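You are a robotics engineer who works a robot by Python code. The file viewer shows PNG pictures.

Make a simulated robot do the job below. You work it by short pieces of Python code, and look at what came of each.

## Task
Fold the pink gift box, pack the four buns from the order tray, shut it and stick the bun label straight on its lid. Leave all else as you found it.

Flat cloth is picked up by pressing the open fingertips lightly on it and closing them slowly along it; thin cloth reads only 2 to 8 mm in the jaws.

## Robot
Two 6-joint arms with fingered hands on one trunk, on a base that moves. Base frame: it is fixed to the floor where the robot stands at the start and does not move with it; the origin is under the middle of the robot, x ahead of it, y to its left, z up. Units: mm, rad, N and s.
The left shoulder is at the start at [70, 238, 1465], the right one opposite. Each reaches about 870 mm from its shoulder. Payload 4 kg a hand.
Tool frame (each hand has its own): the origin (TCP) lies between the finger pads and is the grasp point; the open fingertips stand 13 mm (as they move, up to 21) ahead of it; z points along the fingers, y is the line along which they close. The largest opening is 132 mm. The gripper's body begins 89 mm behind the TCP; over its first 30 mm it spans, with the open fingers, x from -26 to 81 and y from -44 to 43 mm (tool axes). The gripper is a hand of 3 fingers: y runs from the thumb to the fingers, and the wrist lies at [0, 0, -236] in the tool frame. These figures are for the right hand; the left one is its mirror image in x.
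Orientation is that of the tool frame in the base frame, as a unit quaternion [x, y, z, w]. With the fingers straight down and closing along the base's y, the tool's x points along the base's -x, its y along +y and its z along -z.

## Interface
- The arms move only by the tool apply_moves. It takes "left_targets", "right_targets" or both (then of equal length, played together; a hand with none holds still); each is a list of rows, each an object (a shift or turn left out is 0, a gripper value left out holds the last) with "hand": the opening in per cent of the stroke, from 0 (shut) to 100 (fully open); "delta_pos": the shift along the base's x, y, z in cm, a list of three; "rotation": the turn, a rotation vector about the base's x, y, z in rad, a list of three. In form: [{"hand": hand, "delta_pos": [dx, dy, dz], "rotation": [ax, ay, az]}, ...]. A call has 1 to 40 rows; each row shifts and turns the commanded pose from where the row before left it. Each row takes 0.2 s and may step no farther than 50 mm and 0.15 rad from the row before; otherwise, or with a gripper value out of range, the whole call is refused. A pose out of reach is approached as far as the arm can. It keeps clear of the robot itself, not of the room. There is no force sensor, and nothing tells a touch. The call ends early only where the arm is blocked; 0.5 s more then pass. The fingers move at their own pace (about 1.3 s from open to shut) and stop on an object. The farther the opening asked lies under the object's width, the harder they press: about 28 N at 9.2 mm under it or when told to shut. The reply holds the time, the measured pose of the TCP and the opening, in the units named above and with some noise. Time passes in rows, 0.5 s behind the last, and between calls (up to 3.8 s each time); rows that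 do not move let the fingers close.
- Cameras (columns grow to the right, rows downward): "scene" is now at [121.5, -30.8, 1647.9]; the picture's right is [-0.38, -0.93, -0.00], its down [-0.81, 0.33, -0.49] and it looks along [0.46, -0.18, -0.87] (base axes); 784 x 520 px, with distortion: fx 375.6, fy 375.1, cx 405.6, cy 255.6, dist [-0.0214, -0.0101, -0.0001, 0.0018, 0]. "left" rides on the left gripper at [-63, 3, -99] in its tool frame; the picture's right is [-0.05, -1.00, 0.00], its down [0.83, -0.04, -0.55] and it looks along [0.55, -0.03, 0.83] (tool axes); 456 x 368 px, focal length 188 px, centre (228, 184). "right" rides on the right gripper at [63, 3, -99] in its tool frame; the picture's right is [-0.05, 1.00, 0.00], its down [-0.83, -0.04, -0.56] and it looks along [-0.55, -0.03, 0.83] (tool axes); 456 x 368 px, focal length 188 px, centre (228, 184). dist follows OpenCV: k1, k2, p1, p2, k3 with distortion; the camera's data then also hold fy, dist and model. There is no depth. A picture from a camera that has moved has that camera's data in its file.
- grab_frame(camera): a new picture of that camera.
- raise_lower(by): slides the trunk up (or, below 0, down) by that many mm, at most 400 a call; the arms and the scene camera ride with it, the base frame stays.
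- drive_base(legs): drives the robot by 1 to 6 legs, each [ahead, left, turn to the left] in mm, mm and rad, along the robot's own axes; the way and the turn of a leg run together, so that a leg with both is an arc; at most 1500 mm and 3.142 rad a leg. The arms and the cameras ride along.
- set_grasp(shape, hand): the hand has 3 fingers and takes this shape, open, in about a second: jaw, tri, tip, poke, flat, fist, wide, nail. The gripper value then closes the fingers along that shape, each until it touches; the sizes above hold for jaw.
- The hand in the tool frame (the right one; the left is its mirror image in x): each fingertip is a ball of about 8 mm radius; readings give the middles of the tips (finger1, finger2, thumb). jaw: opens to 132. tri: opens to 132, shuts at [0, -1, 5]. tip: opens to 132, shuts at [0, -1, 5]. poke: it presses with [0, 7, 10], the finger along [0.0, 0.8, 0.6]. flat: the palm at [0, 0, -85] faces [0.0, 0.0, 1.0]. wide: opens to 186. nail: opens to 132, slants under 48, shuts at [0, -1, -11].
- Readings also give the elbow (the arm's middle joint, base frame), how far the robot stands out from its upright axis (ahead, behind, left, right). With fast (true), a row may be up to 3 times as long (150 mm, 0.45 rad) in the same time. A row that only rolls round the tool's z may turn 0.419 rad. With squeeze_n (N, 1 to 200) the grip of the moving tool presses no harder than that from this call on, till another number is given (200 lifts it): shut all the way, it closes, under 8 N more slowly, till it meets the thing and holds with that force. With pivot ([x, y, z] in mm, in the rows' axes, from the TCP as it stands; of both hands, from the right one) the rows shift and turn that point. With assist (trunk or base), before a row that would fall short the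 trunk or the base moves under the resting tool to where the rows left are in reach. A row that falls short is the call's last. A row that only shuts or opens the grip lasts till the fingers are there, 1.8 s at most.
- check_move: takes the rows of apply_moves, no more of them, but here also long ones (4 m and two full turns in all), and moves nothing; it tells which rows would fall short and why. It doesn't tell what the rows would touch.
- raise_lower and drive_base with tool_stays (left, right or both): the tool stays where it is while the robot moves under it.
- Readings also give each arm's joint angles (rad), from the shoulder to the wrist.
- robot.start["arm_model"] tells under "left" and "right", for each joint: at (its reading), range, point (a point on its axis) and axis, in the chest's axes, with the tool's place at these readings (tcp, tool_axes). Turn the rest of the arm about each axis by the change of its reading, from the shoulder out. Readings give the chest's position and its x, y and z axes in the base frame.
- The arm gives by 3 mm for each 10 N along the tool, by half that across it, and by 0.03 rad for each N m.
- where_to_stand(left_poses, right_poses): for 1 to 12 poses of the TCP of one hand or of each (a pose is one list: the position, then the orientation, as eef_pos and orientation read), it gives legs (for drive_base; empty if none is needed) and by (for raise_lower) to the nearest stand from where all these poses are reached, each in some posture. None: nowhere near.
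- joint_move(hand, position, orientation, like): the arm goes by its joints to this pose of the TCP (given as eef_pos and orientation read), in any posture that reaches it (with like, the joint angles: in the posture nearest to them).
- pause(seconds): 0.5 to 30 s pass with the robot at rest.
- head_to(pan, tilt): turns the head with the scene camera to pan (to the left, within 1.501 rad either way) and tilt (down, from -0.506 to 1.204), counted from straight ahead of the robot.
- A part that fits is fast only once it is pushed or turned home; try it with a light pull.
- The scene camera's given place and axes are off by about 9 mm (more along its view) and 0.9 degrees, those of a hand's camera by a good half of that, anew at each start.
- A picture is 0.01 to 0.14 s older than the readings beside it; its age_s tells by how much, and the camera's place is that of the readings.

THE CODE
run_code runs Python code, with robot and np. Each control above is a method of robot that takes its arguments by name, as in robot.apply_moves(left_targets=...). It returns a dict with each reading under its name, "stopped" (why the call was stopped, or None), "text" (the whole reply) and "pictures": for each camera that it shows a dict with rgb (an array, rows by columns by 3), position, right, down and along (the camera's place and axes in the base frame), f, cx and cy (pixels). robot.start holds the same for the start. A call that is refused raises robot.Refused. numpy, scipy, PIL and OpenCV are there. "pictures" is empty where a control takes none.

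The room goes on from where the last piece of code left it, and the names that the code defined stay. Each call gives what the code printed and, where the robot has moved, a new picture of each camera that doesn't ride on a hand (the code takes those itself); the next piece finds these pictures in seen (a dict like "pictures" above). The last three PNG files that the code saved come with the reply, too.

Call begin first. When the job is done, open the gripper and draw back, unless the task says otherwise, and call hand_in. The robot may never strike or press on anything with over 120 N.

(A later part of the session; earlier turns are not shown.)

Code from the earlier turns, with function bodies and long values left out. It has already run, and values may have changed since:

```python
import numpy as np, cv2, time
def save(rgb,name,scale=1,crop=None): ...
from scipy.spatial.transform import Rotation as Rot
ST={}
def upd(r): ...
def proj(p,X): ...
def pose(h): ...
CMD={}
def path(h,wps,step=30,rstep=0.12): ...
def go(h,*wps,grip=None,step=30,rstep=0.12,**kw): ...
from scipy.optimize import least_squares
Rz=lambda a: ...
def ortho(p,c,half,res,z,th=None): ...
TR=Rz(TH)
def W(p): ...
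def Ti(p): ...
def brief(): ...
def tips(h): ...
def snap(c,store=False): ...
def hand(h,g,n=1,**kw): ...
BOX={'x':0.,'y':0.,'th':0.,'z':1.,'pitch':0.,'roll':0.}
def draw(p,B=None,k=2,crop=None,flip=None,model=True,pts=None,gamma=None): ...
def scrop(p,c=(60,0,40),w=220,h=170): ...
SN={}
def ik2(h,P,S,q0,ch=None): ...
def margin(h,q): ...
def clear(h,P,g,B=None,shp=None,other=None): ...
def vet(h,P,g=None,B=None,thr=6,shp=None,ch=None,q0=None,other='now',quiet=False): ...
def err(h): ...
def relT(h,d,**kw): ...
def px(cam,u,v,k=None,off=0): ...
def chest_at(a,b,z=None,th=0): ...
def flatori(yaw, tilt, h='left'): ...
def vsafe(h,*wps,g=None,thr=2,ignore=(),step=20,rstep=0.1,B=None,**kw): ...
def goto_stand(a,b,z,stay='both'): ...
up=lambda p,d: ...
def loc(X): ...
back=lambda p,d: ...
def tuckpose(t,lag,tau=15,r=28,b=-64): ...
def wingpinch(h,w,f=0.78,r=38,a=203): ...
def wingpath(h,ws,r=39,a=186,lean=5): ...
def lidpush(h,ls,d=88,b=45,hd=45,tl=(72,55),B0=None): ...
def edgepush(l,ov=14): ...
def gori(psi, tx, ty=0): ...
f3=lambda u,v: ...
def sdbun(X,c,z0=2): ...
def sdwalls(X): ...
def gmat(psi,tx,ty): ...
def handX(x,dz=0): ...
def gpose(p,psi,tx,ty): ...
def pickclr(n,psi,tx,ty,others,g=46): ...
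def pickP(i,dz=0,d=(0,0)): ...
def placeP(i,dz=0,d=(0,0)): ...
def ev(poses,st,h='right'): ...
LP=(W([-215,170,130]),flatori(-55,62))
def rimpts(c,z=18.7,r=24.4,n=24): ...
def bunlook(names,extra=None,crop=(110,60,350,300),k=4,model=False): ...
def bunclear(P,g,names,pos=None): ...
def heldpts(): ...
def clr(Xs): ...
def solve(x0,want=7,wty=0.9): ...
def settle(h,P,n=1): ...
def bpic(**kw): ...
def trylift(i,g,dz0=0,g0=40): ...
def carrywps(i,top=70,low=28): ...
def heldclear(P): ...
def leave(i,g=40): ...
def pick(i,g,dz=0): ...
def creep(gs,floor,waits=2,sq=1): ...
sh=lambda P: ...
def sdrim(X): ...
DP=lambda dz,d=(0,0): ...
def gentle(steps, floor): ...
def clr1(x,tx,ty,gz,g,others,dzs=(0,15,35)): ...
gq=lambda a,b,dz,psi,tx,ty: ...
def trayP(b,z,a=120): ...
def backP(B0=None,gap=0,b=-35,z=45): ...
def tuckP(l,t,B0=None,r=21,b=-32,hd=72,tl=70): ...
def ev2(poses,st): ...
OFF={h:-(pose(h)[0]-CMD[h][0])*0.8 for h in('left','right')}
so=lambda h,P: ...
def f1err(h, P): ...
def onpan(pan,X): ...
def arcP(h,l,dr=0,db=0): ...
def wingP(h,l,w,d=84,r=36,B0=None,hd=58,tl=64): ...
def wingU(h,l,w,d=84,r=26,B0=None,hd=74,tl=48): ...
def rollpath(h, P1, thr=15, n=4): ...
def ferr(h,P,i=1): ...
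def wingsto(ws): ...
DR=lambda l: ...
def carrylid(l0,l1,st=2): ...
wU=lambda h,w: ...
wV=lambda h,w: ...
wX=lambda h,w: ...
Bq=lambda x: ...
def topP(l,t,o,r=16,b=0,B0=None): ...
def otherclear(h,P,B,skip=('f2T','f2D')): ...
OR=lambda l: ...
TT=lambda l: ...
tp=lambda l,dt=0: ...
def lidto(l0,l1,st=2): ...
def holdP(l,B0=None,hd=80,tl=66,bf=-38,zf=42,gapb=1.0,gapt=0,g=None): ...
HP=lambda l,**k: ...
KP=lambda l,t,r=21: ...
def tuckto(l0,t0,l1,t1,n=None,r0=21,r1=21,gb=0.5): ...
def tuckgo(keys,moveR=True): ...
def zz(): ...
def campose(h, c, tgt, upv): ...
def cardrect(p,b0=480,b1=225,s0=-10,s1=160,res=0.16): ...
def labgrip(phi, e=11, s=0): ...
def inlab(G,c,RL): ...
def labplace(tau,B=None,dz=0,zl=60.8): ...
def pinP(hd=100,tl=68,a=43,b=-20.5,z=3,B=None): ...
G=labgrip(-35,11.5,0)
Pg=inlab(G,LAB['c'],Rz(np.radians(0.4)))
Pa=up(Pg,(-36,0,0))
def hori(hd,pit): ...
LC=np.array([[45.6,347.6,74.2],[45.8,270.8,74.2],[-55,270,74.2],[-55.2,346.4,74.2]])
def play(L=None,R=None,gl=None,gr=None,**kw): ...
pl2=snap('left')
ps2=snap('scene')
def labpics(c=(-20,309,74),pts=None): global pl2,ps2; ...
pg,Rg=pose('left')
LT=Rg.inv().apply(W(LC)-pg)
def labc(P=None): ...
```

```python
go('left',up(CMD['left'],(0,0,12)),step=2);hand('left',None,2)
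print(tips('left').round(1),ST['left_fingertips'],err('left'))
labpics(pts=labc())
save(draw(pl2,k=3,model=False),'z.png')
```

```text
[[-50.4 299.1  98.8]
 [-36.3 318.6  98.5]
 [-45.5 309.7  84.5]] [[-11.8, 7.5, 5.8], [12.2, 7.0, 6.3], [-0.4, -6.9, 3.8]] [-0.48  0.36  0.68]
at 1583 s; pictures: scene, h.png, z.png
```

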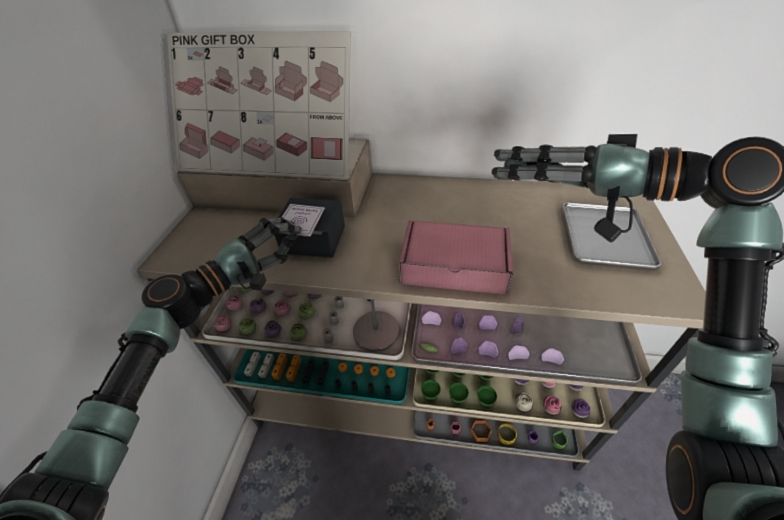

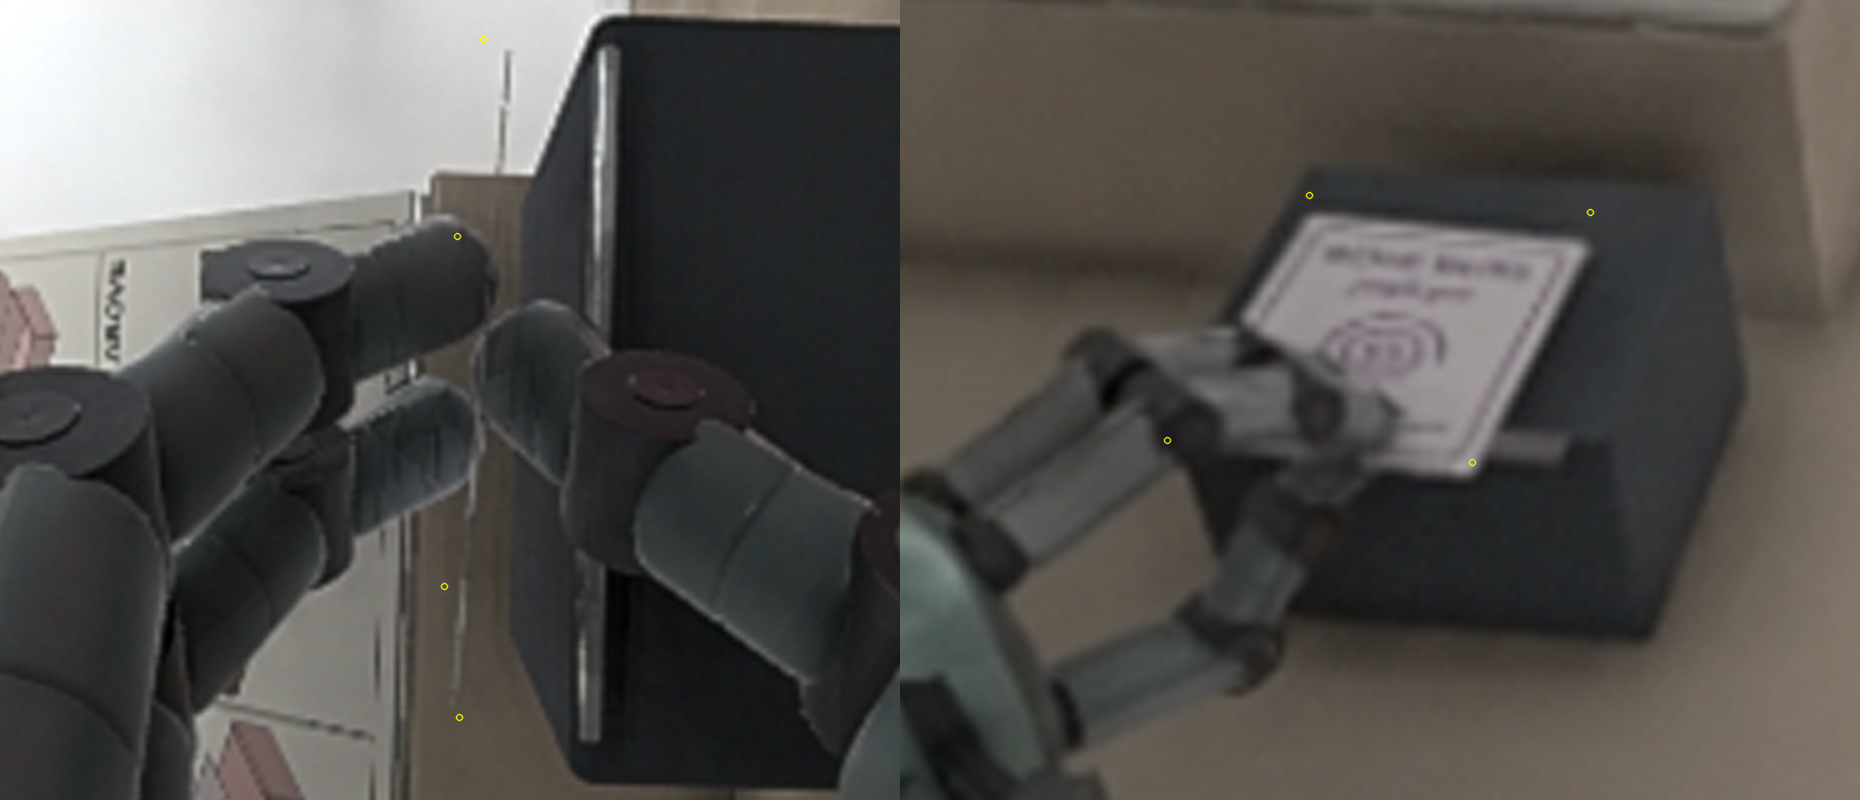

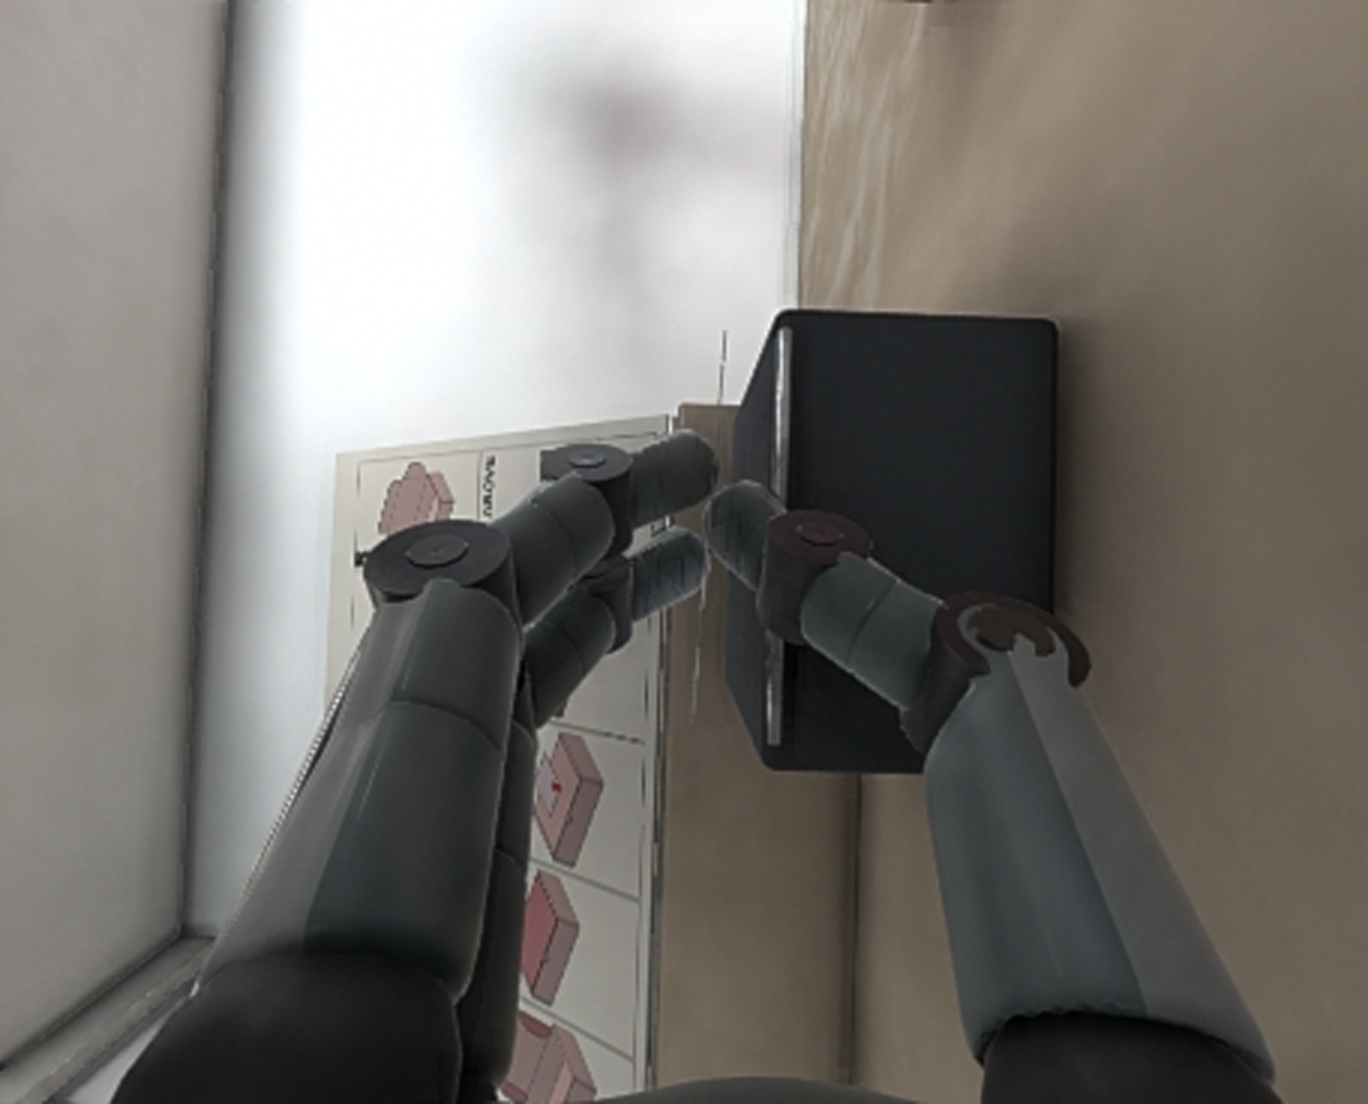

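```python
go('left',up(CMD['left'],(-10,0,35)),step=6)
Pp=inlab(G,*labplace(18))
for a in (-580,-610,-640):
    for z in (330,380):
        print(a,z,[(b,ev([Pp,up(Pp,(-40,0,0)),up(Pp,(0,0,40))],(a,b,z,0),'left')[:2],ev([pinP(80),pinP(80,a=0)],(a,b,z,0),'right')[:2]) for b in (-90,-120,-150,-180)])
PM=(W([-75,170,150]),Pp[1])
for st in((-716,0,357,0),(-660,-70,357,0),(-600,-140,357,0)):
    q,e,_=ik2('left',*PM,np.array(ST['left_joint angles']),chest_at(*st));print(st,q.round(2),round(e,1),margin('left',q).round(2))
vet('left',path('left',[PM],15,0.08),thr=25)
```

```text
-580 330 [(-90, (-0.14, 1), (0.0, 1)), (-120, (0.12, 1), (-0.08, 1)), (-150, (0.15, 2), (-0.16, 1)), (-180, (0.16, 2), (-0.23, 1))]
-580 380 [(-90, (-0.07, 1), (0.01, 1)), (-120, (0.13, 1), (-0.06, 1)), (-150, (0.26, 2), (-0.13, 1)), (-180, (0.28, 2), (-0.2, 1))]
-610 330 [(-90, (-0.08, 1), (0.06, 1)), (-120, (0.14, 1), (-0.02, 1)), (-150, (0.23, 2), (-0.08, 1)), (-180, (0.25, 2), (-0.14, 1))]
-610 380 [(-90, (-0.03, 1), (0.06, 1)), (-120, (0.14, 1), (-0.01, 1)), (-150, (0.31, 1), (-0.07, 1)), (-180, (0.36, 2), (-0.12, 1))]
-640 330 [(-90, (-0.04, 1), (0.11, 1)), (-120, (0.14, 1), (0.05, 1)), (-150, (0.3, 1), (-0.01, 1)), (-180, (0.34, 2), (-0.06, 1))]
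-640 380 [(-90, (0.0, 1), (0.11, 1)), (-120, (0.15, 1), (0.06, 1)), (-150, (0.29, 1), (0.0, 1)), (-180, (0.42, 1), (-0.05, 1))]
(-716, 0, 357, 0) [ 0.26  0.26  0.    1.88  0.95 -0.97 -0.37] 0.0 [1.41 0.44 9.   0.63 1.91 1.04 2.63]
(-660, -70, 357, 0) [ 0.04  0.69  0.    2.02  1.26 -0.72 -0.3 ] 0.0 [1.2  0.88 9.   0.5  1.6  1.29 2.71]
(-600, -140, 357, 0) [-0.5   1.57  0.    2.04  3.92 -0.23 -2.44] 11.9 [ 0.65  0.99  9.    0.47 -1.05  1.78  0.56]
left n 10 ikerr 0.0 margin [1.32 0.47 0.62 1.   1.05 1.8 ] dq 0.13 qend [ 0.25  0.29  1.9   0.96 -0.95 -0.35] {}
at 1585 s; pictures: scene
```

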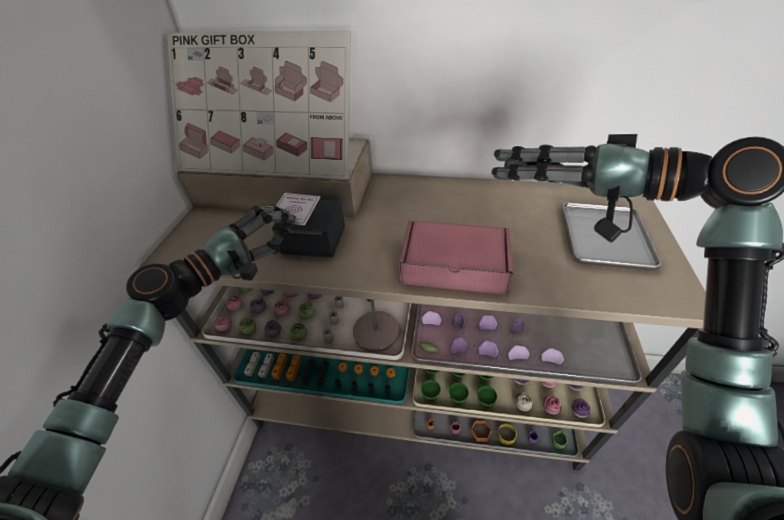

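```python
PM=(W([-150,135,160]),Pp[1])
vsafe('left',up(CMD['left'],(-40,-20,25)),PM,thr=20,step=12,rstep=0.06)
for hd,tl in((90,68),(90,76),(85,76),(95,72)):
    print(hd,tl,ev([pinP(hd,tl),pinP(hd,tl,a=-30)],(-615,-118,380,0)))
goto_stand(-615,-118,380,None)
upd(robot.head_to(pan=0.15,tilt=0.8))
brief();print(ST['left_fingertips'])
labpics(c=tuple(labc().mean(0)),pts=labc())
```

```text
left n 19 ikerr 0.0 margin [1.16 0.41 0.32 0.88 0.99 1.7 ] dq 0.12 qend [ 0.06  0.22  2.2   0.81 -1.02 -0.24] {}
90 68 (0.04, 1, 0)
90 76 (-0.2, 2, 10)
85 76 (0.02, 1, 0)
95 72 (-0.69, 2, 59)
chest [-716.   -0.  378.]
chest [-614. -119.  379.] [-110.0, -380.2, -0.106]
l [-45.6  15.5 184.6] z [ 0.78 -0.57 -0.26] y [ 0.31 -0.01  0.95] w 0.0 err [0. 0. 0.] 0.0 j [ 0.06  0.24  2.21  0.82 -1.02 -0.22]
r [ -14.4 -193.3  312. ] z [ 0.32  0.92 -0.22] y [-0.6   0.38  0.71] w 0.0 err [0.  0.  0.1] 0.0 j [ 0.68  0.16  1.73  1.34 -1.5  -1.44]
[[-11.8, 7.5, 5.8], [12.2, 7.0, 6.3], [-0.4, -6.9, 3.8]]
at 1596 s; pictures: scene, h.png
```

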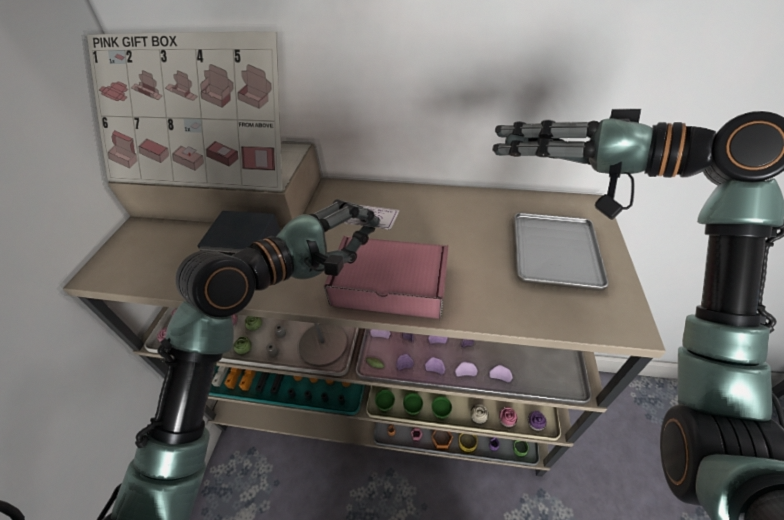

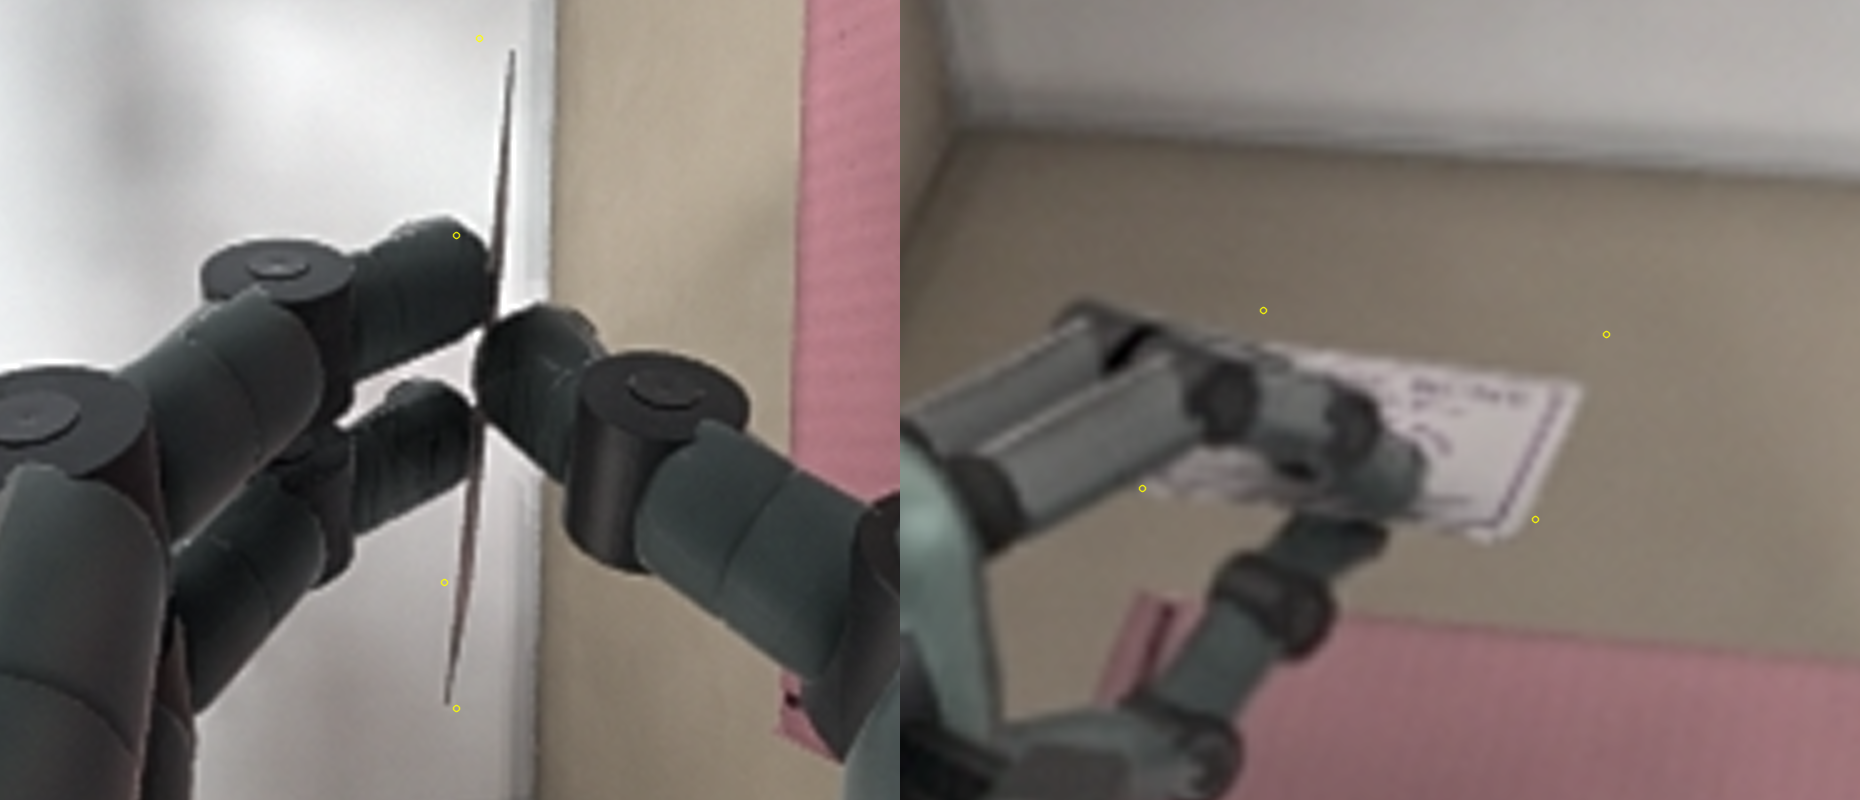

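```python
Ph=up(inlab(G,*labplace(14)),(0,0,38))
vsafe('left',Ph,thr=15,step=12,rstep=0.06)
tgt=np.array([-5,-25,75.]);cand=[]
for hd in (70,85,100):
  for tl in (35,45,55):
    for ro in range(-180,180,30):
        R=flatori(hd,tl)*Rz(np.radians(ro));P=(W(tgt)-R.apply([0,0,150]),R)
        cam=Ti(P[0]+R.apply([63,3,-99]));d=cam-tgt;el=np.degrees(np.arcsin(d[2]/np.linalg.norm(d)))
        if el<52: continue
        m,e,w,q=vet('right',path('right',[P],40,0.15),thr=25,quiet=True)
        if not w and e<1 and m>0.06: cand.append((round(el),round(m,2),hd,tl,ro,cam.round(),P))
cand.sort(key=lambda x:-x[0]);print([c[:6] for c in cand[:8]])
```

```text
left n 7 ikerr 0.0 margin [1.07 0.17 0.33 2.06 0.99 2.4 ] dq 0.06 qend [-0.09 -0.02  2.11  0.8  -0.89 -0.6 ] {}
[(59, np.float64(0.07), 85, 45, 90, array([ -13., -156.,  296.])), (59, np.float64(0.07), 100, 45, 90, array([  21., -154.,  296.])), (57, np.float64(0.07), 85, 45, 60, array([ -46., -158.,  291.])), (57, np.float64(0.07), 100, 45, 60, array([ -10., -164.,  291.])), (56, np.float64(0.07), 85, 45, 120, array([  17., -166.,  289.]))]
at 1599 s; pictures: scene
```

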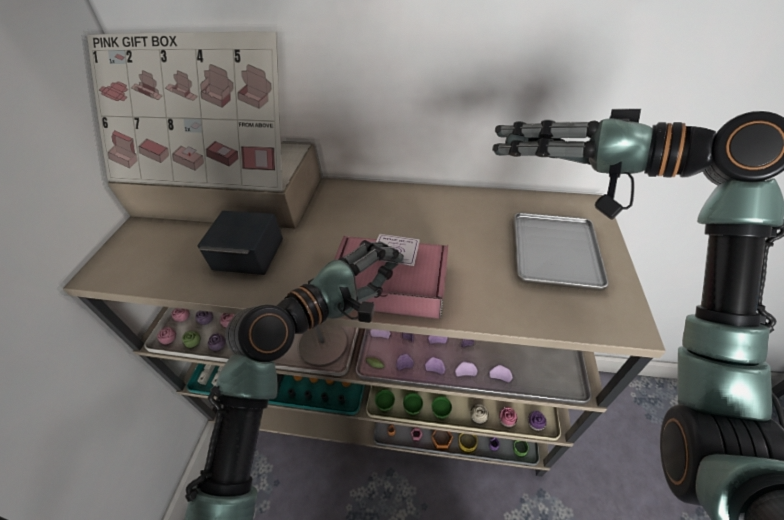

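```python
R=flatori(92,55)*Rz(np.radians(90));PV=(W([0,-35,75.])-R.apply([0,0,115]),R)
vsafe('right',PV,thr=25,step=25,rstep=0.13)
hand('right',None,1)
def labview(k=4):
    SN['right']=snap('right');SN['left']=snap('left');SN['scene']=snap('scene');SN['k']=8;SN['crop']=scrop(SN['scene'],(-15,-10,70),170,130)
    save(draw(SN['right'],k=k,model=False,pts=labc()),'h.png');save(draw(SN['scene'],k=8,crop=SN['crop'],model=False,pts=labc()),'s.png')
labview();brief()
```

```text
right n 17 ikerr 0.0 margin [1.82 0.22 0.77 1.57 0.21 1.67] dq 0.12 qend [ 0.83 -0.08  1.12  0.94 -1.79  0.31] {}
l [-59.6 -22.9 119.5] z [ 0.79 -0.57 -0.2 ] y [ 0.24 -0.    0.97] w 0.0 err [-1.3 -0.4 -2.3] 0.003 j [-0.1  -0.    2.12  0.82 -0.89 -0.59]
r [   2.4 -129.1  140.3] z [-0.03  0.82 -0.57] y [ 1.    0.03 -0.  ] w 0.0 err [-0.9  0.1 -0.7] 0.002 j [ 0.82 -0.09  1.15  0.94 -1.8   0.33]
at 1603 s; pictures: scene, h.png, s.png
```

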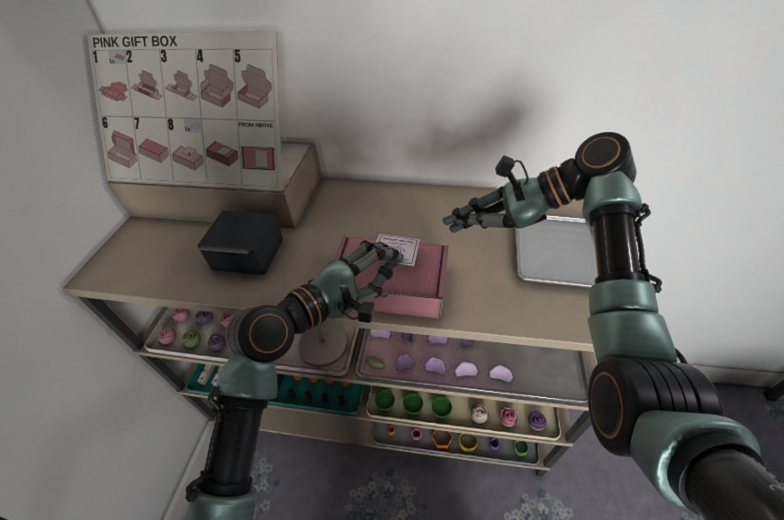

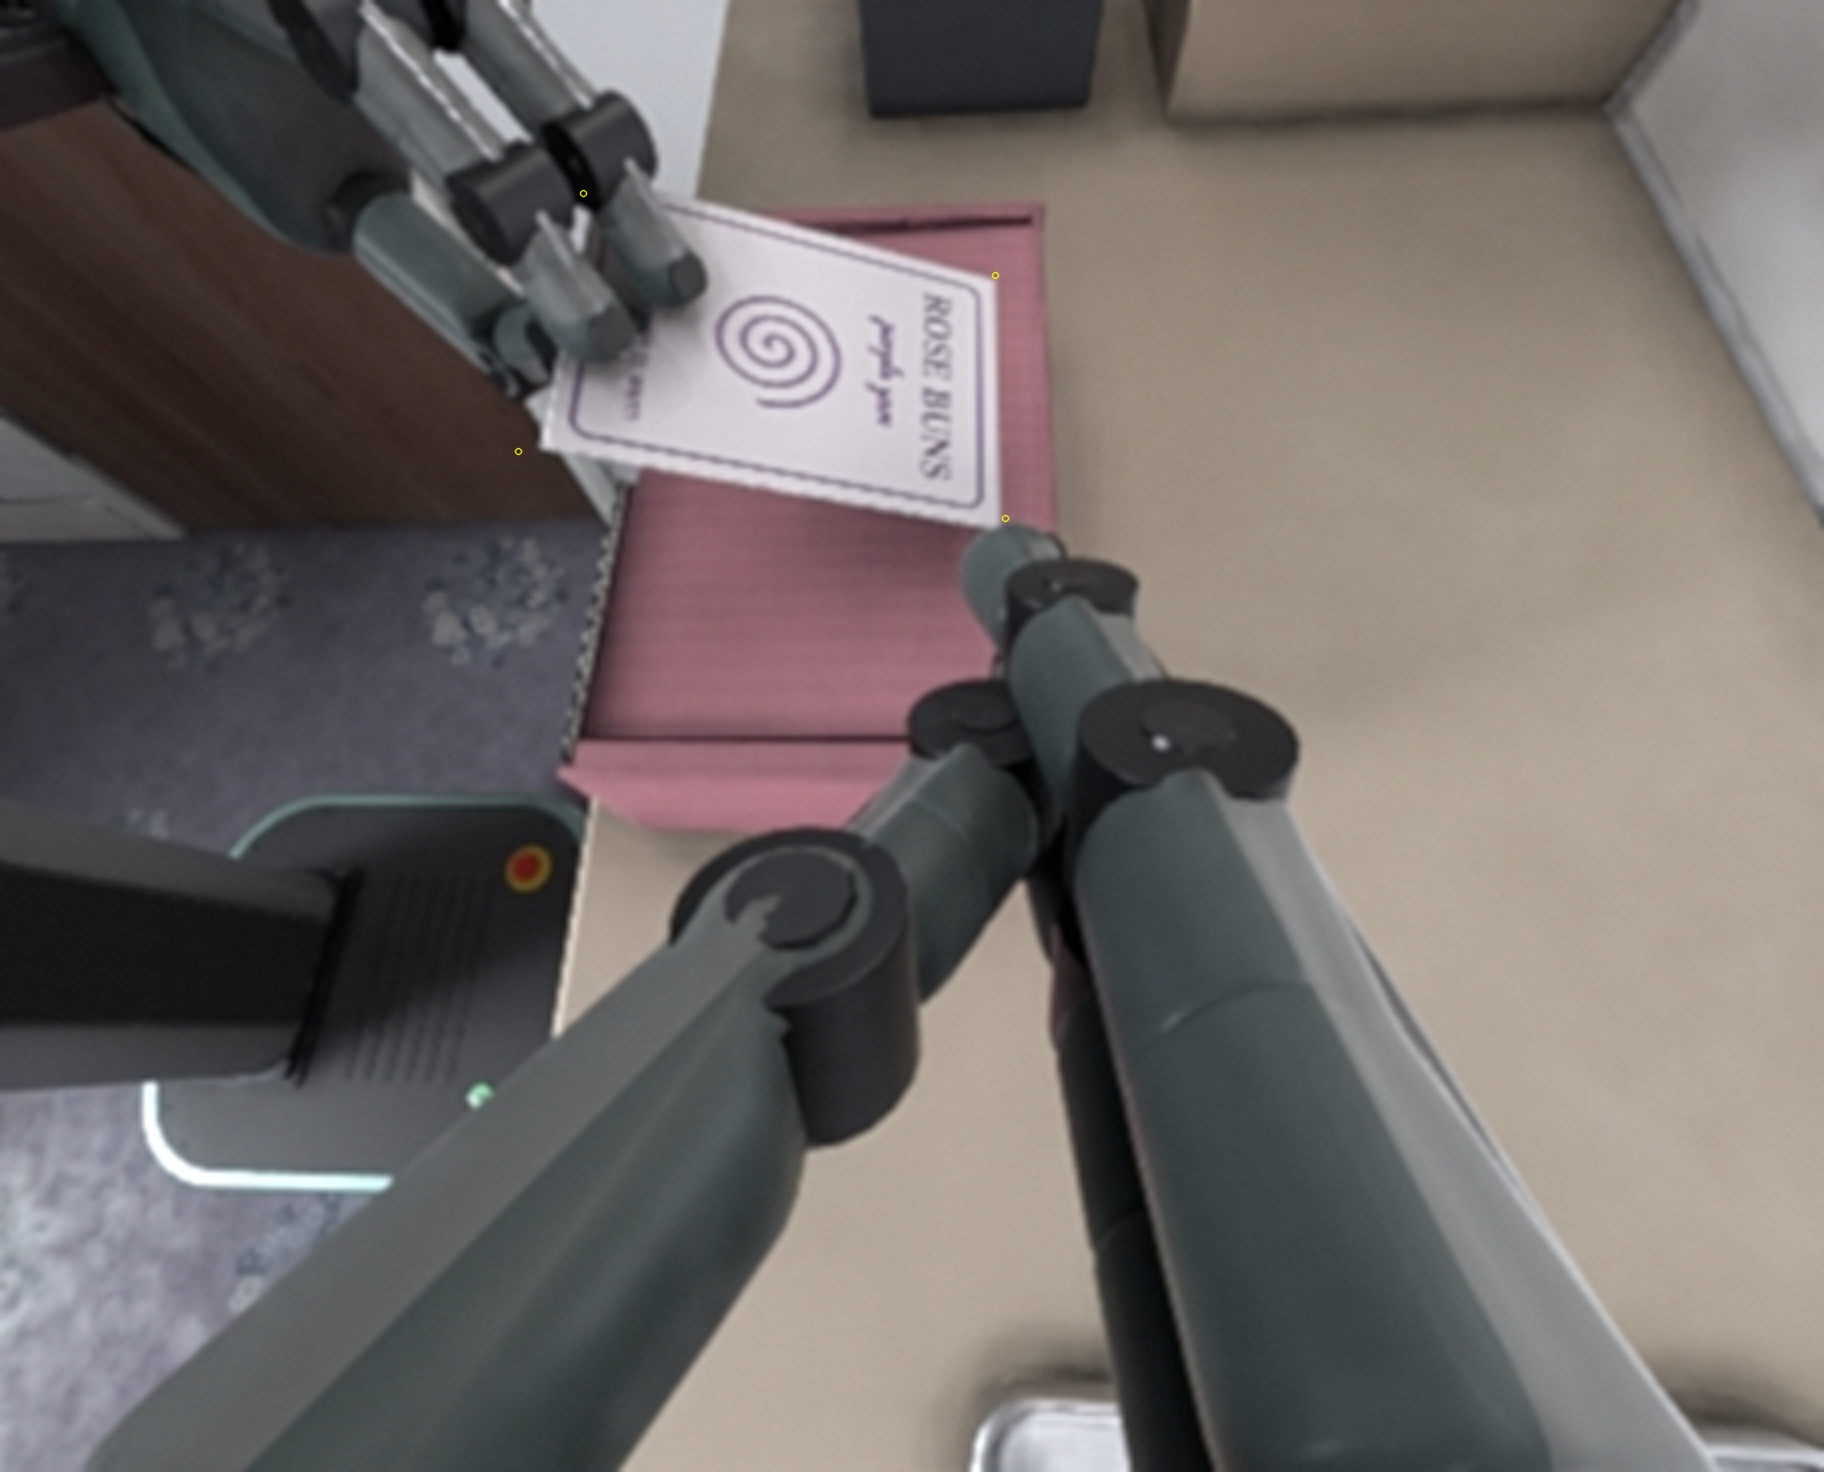

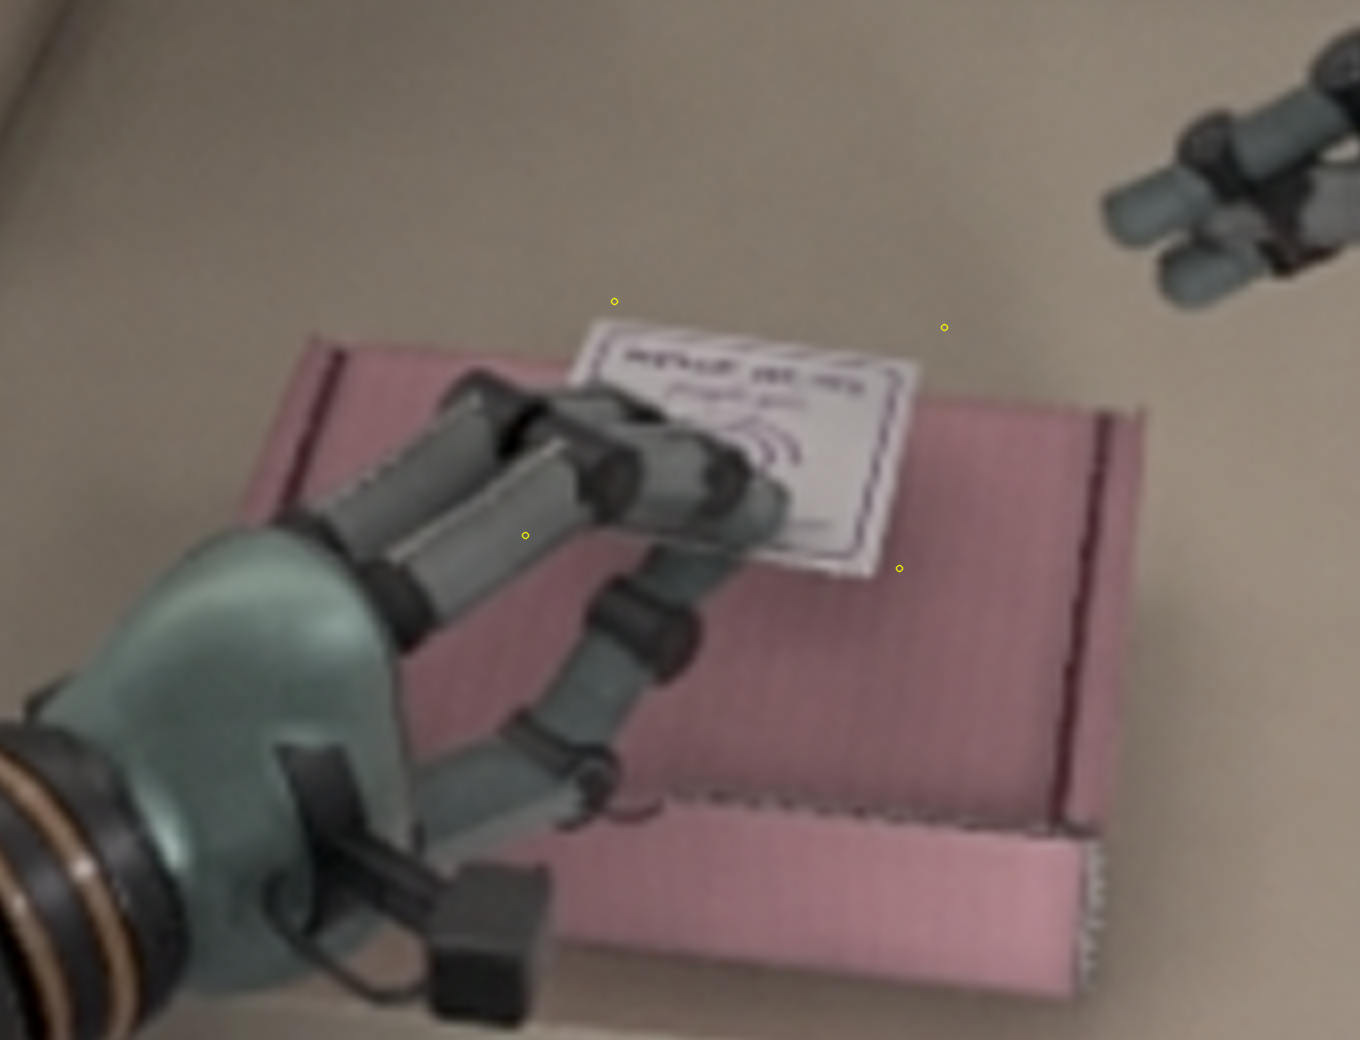

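```python
LL=np.array([[50.5,38.2,0],[50.5,-38.2,0],[-50.5,-38.2,0],[-50.5,38.2,0]])
def pxx(cam,u,v): return np.array(px(cam,u,v,k=4) if cam=='right' else px(cam,u,v,k=(5 if cam=='left' else None)))
def fitall(lab,box,edges=(),x0=None):
    c0=labc().mean(0)
    def f(x,show=False):
        RL=Rot.from_euler('ZYX',x[3:6],degrees=True);r=[]
        off={'right':np.zeros(2),'scene':x[9:11]}
        for cam,p,u,v in lab: r.append(proj(SN[cam],W(x[:3]+RL.apply(p)))[0]+off[cam]-pxx(cam,u,v))
        Rb=Rz(np.radians(x[8]))
        for cam,p,u,v in box: r.append(proj(SN[cam],W(np.array([x[6],x[7],0])+Rb.apply(p)))[0]+off[cam]-pxx(cam,u,v))
        for cam,kind,p,q,u,v in edges:
            X=[x[:3]+RL.apply(k) for k in(p,q)] if kind=='lab' else [np.array([x[6],x[7],0])+Rb.apply(k) for k in(p,q)]
            A,B=proj(SN[cam],W(np.array(X)))+off[cam];d=(B-A)/np.linalg.norm(B-A);e=pxx(cam,u,v)-A;r.append(np.array([e[0]*d[1]-e[1]*d[0]]))
        if show: print('res',[round(float(np.linalg.norm(k)),1) for k in r])
        return np.r_[np.concatenate(r),x[9:11]*0.1]
    s=least_squares(f,np.r_[c0,0,18,0,BOX['x'],BOX['y'],0,0,0]);x=s.x;f(x,True)
    RL=Rot.from_euler('ZYX',x[3:6],degrees=True);C=x[:3]+RL.apply(LL)
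    print('label c',x[:3].round(1),'ypr',x[3:6].round(1),'box',x[6:9].round(1),'scene off',x[9:11].round(1));print(C.round(1))
    return x,C
lab=[('right',LL[0],996,281),('right',LL[1],1001,530),('right',LL[2],541,447),('scene',LL[0],594,319),('scene',LL[1],919,363),('scene',LL[2],874,577)]
box=[('right',(65.5,104,61),1045,204),('right',(-65.5,-104,61),557,772),('scene',(65.5,104,61),312,336),('scene',(65.5,-104,61),1146,408),('scene',(-65.5,-104,61),1106,833)]
edges=[('right','lab',LL[0],LL[3],697,200),('right','box',(66,104,60),(66,-104,60),1057,525),('right','box',(-65.5,104,60),(-65.5,-104,60),618,490)]
x,C=fitall(lab,box,edges);print(labc().round(1));print(tips('left').round(1))
```

```text
res [0.1, 0.1, 0.0, 0.1, 0.2, 0.1, 0.8, 0.6, 0.9, 0.4, 1.0, 0.1, 1.7, 0.8]
label c [-18.5 -20.8 105.6] ypr [ 0.5 18.6  4.3] box [-16.7  -7.2  -0.9] scene off [-0.3  0.5]
[[ 29.9  17.8  92.2]
 [ 28.8 -58.4  86.8]
 [-67.  -59.3 118.9]
 [-65.9  16.9 124.4]]
[[ 29.1  13.1  97.5]
 [ 28.9 -63.7  97.8]
 [-68.7 -63.9 122.8]
 [-68.5  12.5 122.5]]
[[-59.7 -35.9 127.3]
 [-46.1 -16.5 123.3]
 [-58.5 -25.4 112.1]]
at 1603 s; pictures: none, as the robot has not moved
```

```python
def setLT(x):
    global LP,LR,LT
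    p,R=pose('left');RL=TR*Rot.from_euler('ZYX',x[3:6],degrees=True)
    LP=R.inv().apply(W(x[:3])-p);LR=R.inv()*RL;LT=LP+LR.apply(LL)
def toolfor(c,RL):
    R=TR*RL*LR.inv();return (W(c)-R.apply(LP),R)
setLT(x)
BOX.update(x=-17,y=-6.5,th=-0.7)
Pq=toolfor(*labplace(21,dz=7))
print({k:(round(v[0],1),v[1]) for k,v in clear('left',toolfor(*labplace(21,dz=0)),3).items() if v[0]<12})
vsafe('left',Pq,thr=6,step=6,rstep=0.04)
print(settle('left',Pq,2),err('left'))
labview()
```

```text
{'F': (3.1, 'thM'), 'lid': (4.3, 'thM'), 'tuck': (4.3, 'thM')}
left n 4 ikerr 0.1 margin [1.06 0.16 0.42 2.   1.13 2.4 ] dq 0.02 qend [-0.09 -0.03  2.04  0.86 -0.85 -0.61] {}
[-0.1 -0.2  0.4] [-1.56  0.78 -0.54]
at 1606 s; pictures: scene, h.png, s.png
```

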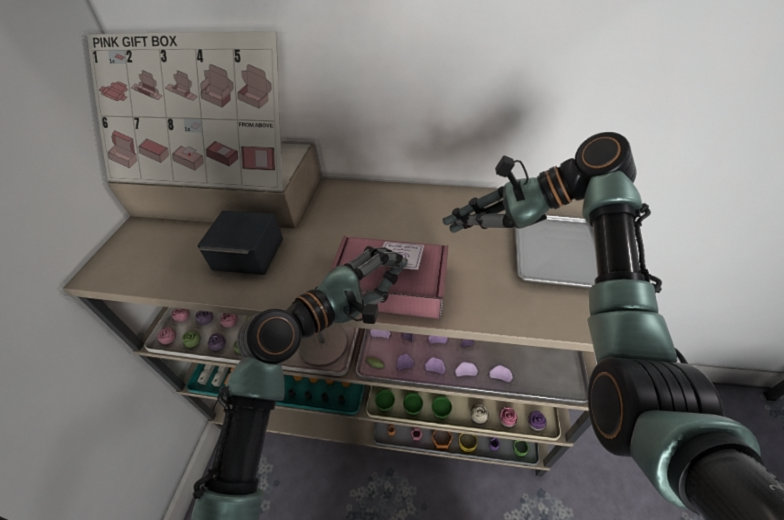

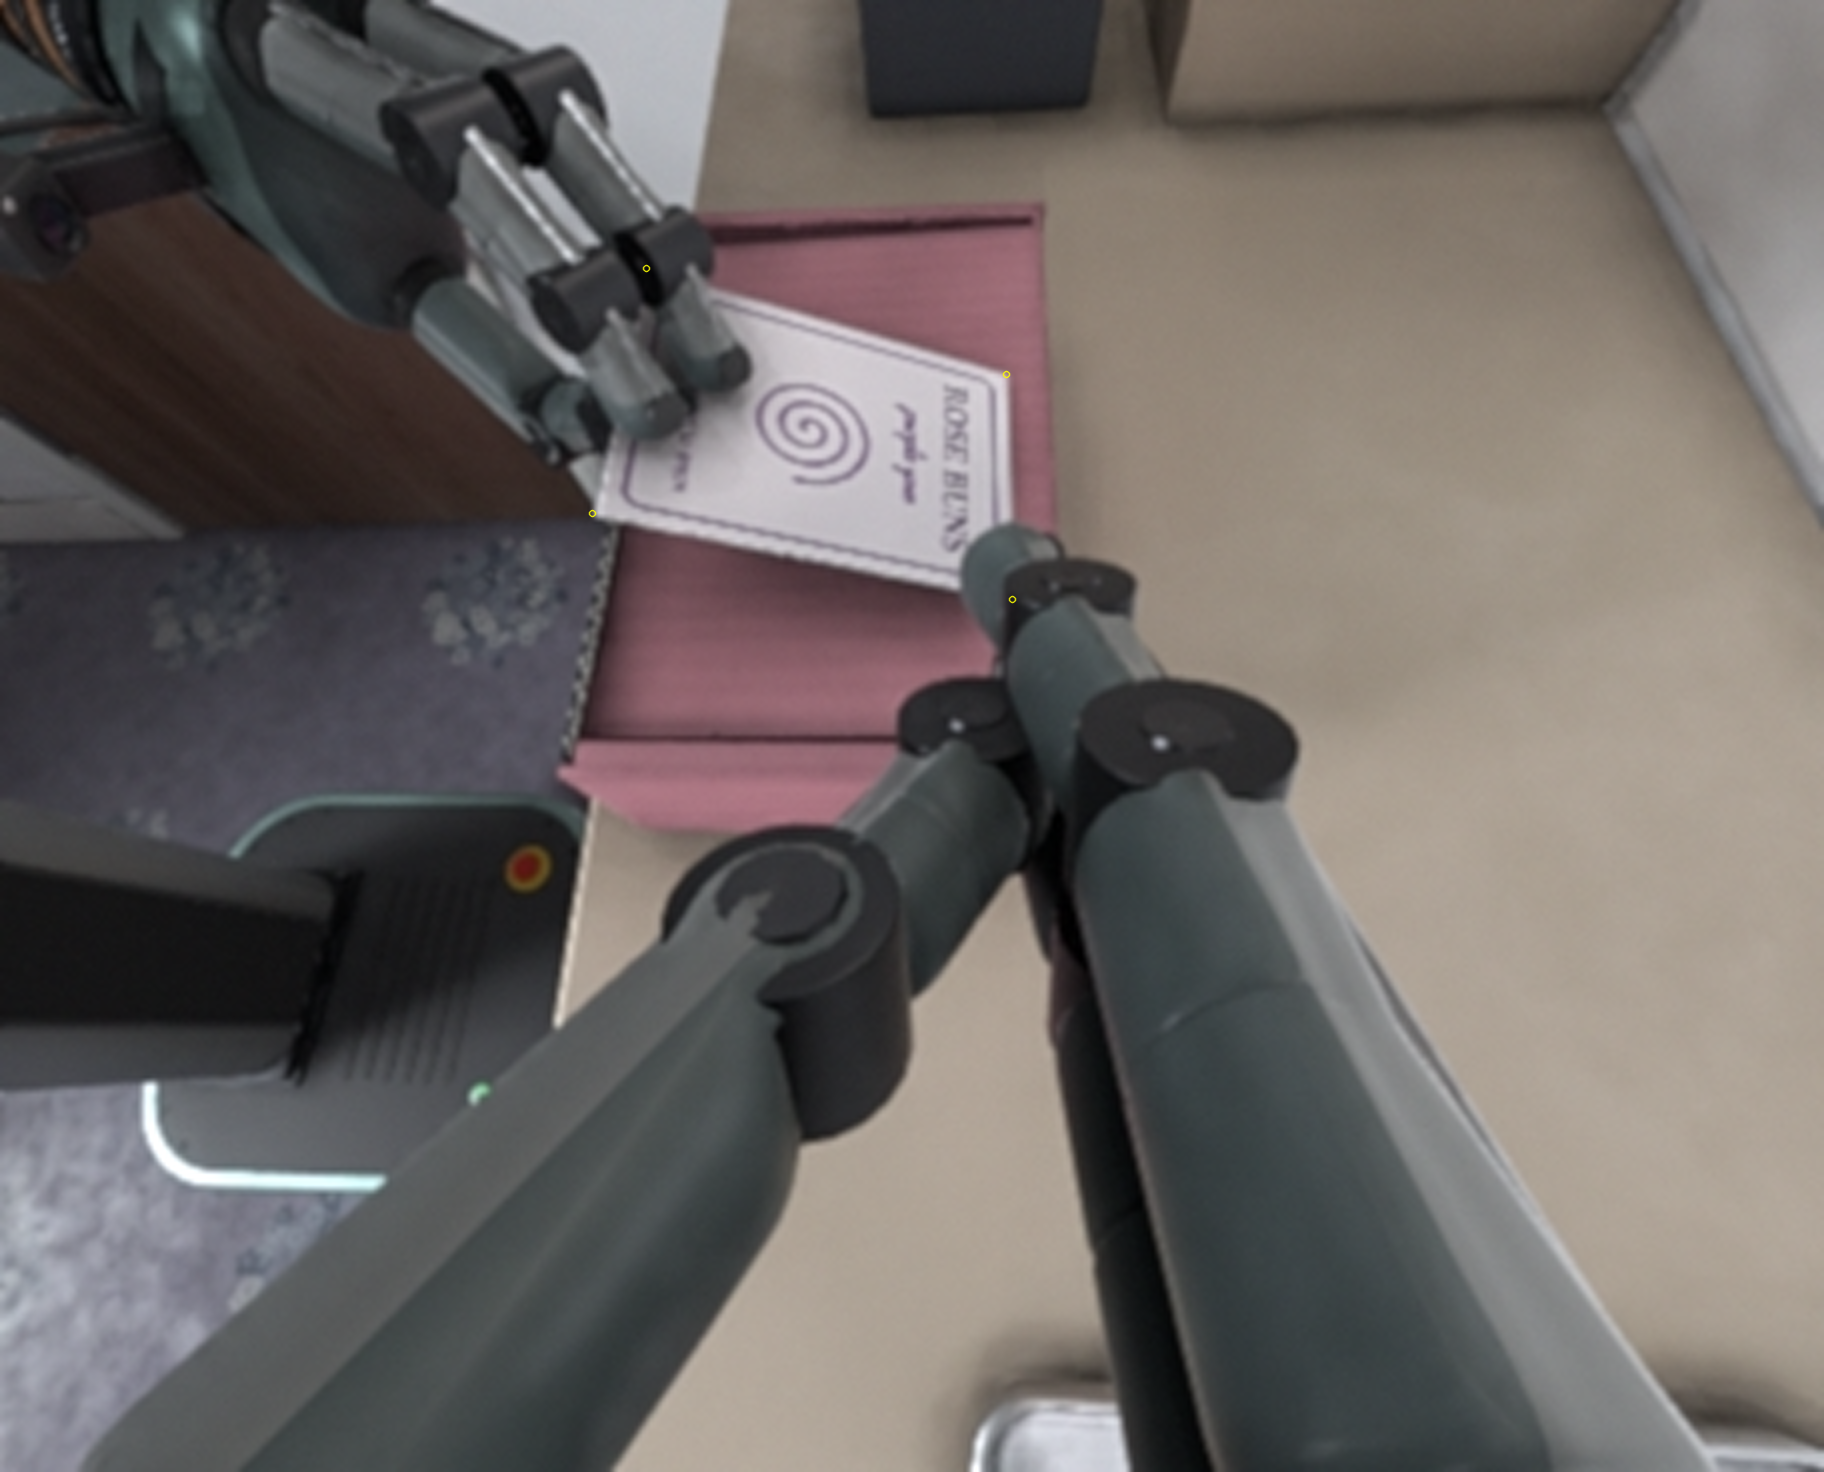

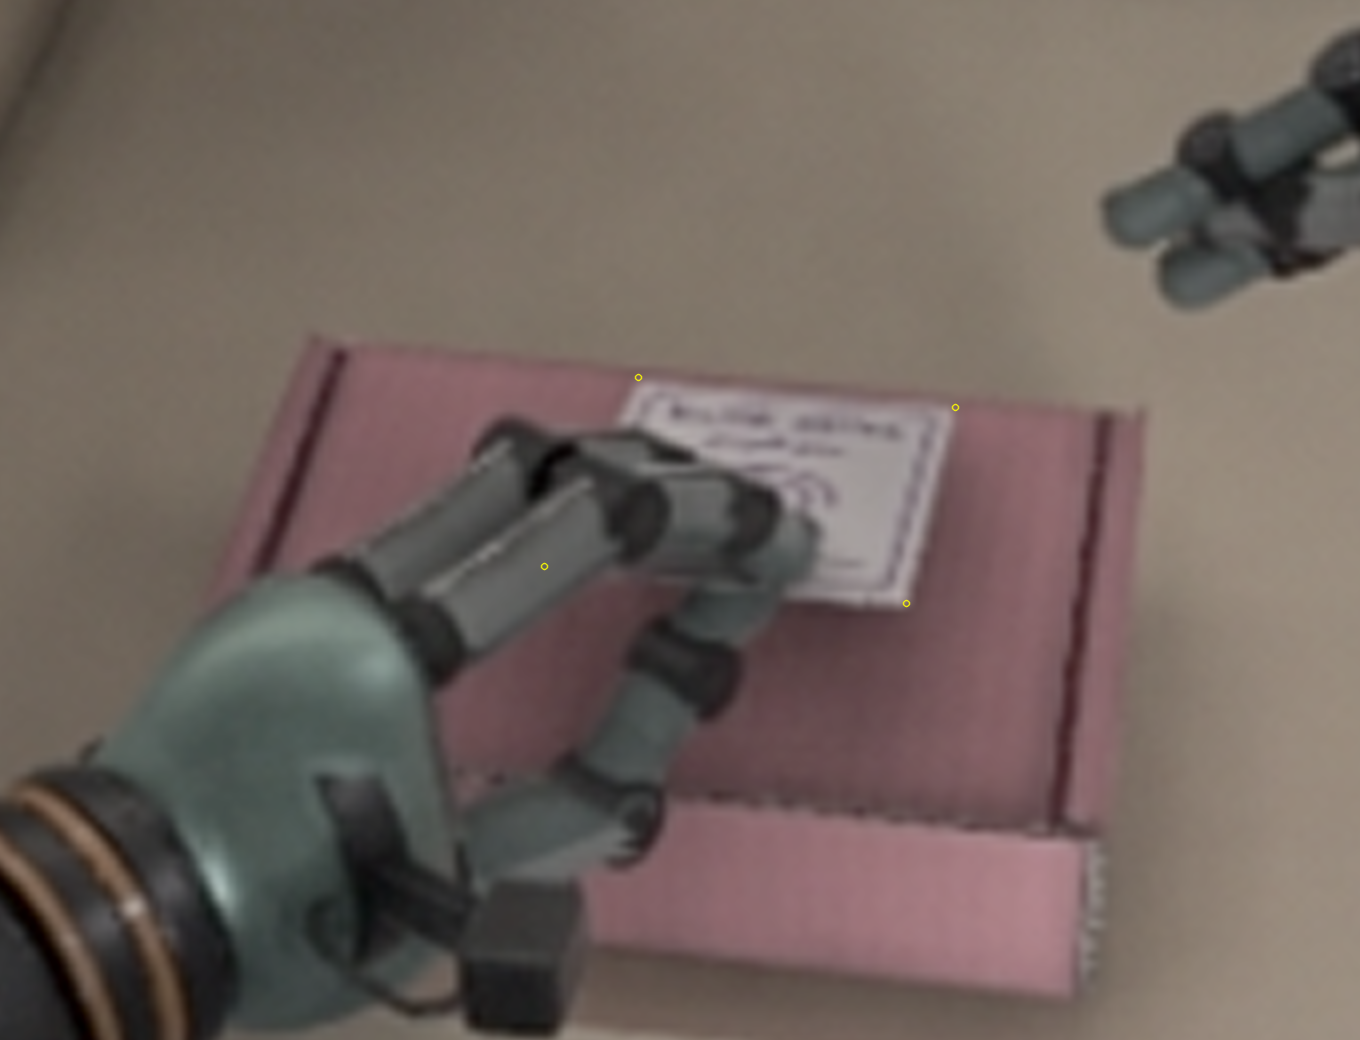

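```python
vsafe('right',up(CMD['right'],(10,-45,-10)),thr=20);hand('right',None,1)
def topview(cams=('right','scene'),z=61,res=0.25,lab=True):
    ims=[];c=np.array([-17,-7.])
    for cam in cams:
        SN[cam]=snap(cam);im=ortho(SN[cam],W([*c,0])[:2],(85,120),res,850+z).copy()
        if cam=='scene': im=(255*(im/255.)**0.75).astype(np.uint8)
        uv=lambda X:np.stack([(120-(X[:,1]-c[1]))/res,(85-(X[:,0]-c[0]))/res],1)
        for Q,col in((np.array([[65.5,104,0],[65.5,-104,0],[-65.5,-104,0],[-65.5,104,0.]]),(0,255,255)),(LL+[0,-20.5,0],(0,255,0))):
            X=Rz(np.radians(BOX['th'])).apply(Q)+[BOX['x'],BOX['y'],0]
            cv2.polylines(im,[(uv(X)*16).astype(np.int32)],True,col,1,cv2.LINE_AA,4)
        ims.append(im)
    save(np.hstack(ims),'o.png')
topview();print(labc().round(1))
```

```text
right n 3 ikerr 0.0 margin [1.99 0.26 0.69 1.85 0.21 2.71] dq 0.03 qend [ 0.86  0.01  1.04  1.01 -1.8   0.24] {}
[[ 34.1   9.8  68.7]
 [ 32.7 -66.6  68.6]
 [-61.8 -64.9 104.3]
 [-60.4  11.5 104.4]]
at 1608 s; pictures: scene, o.png
```

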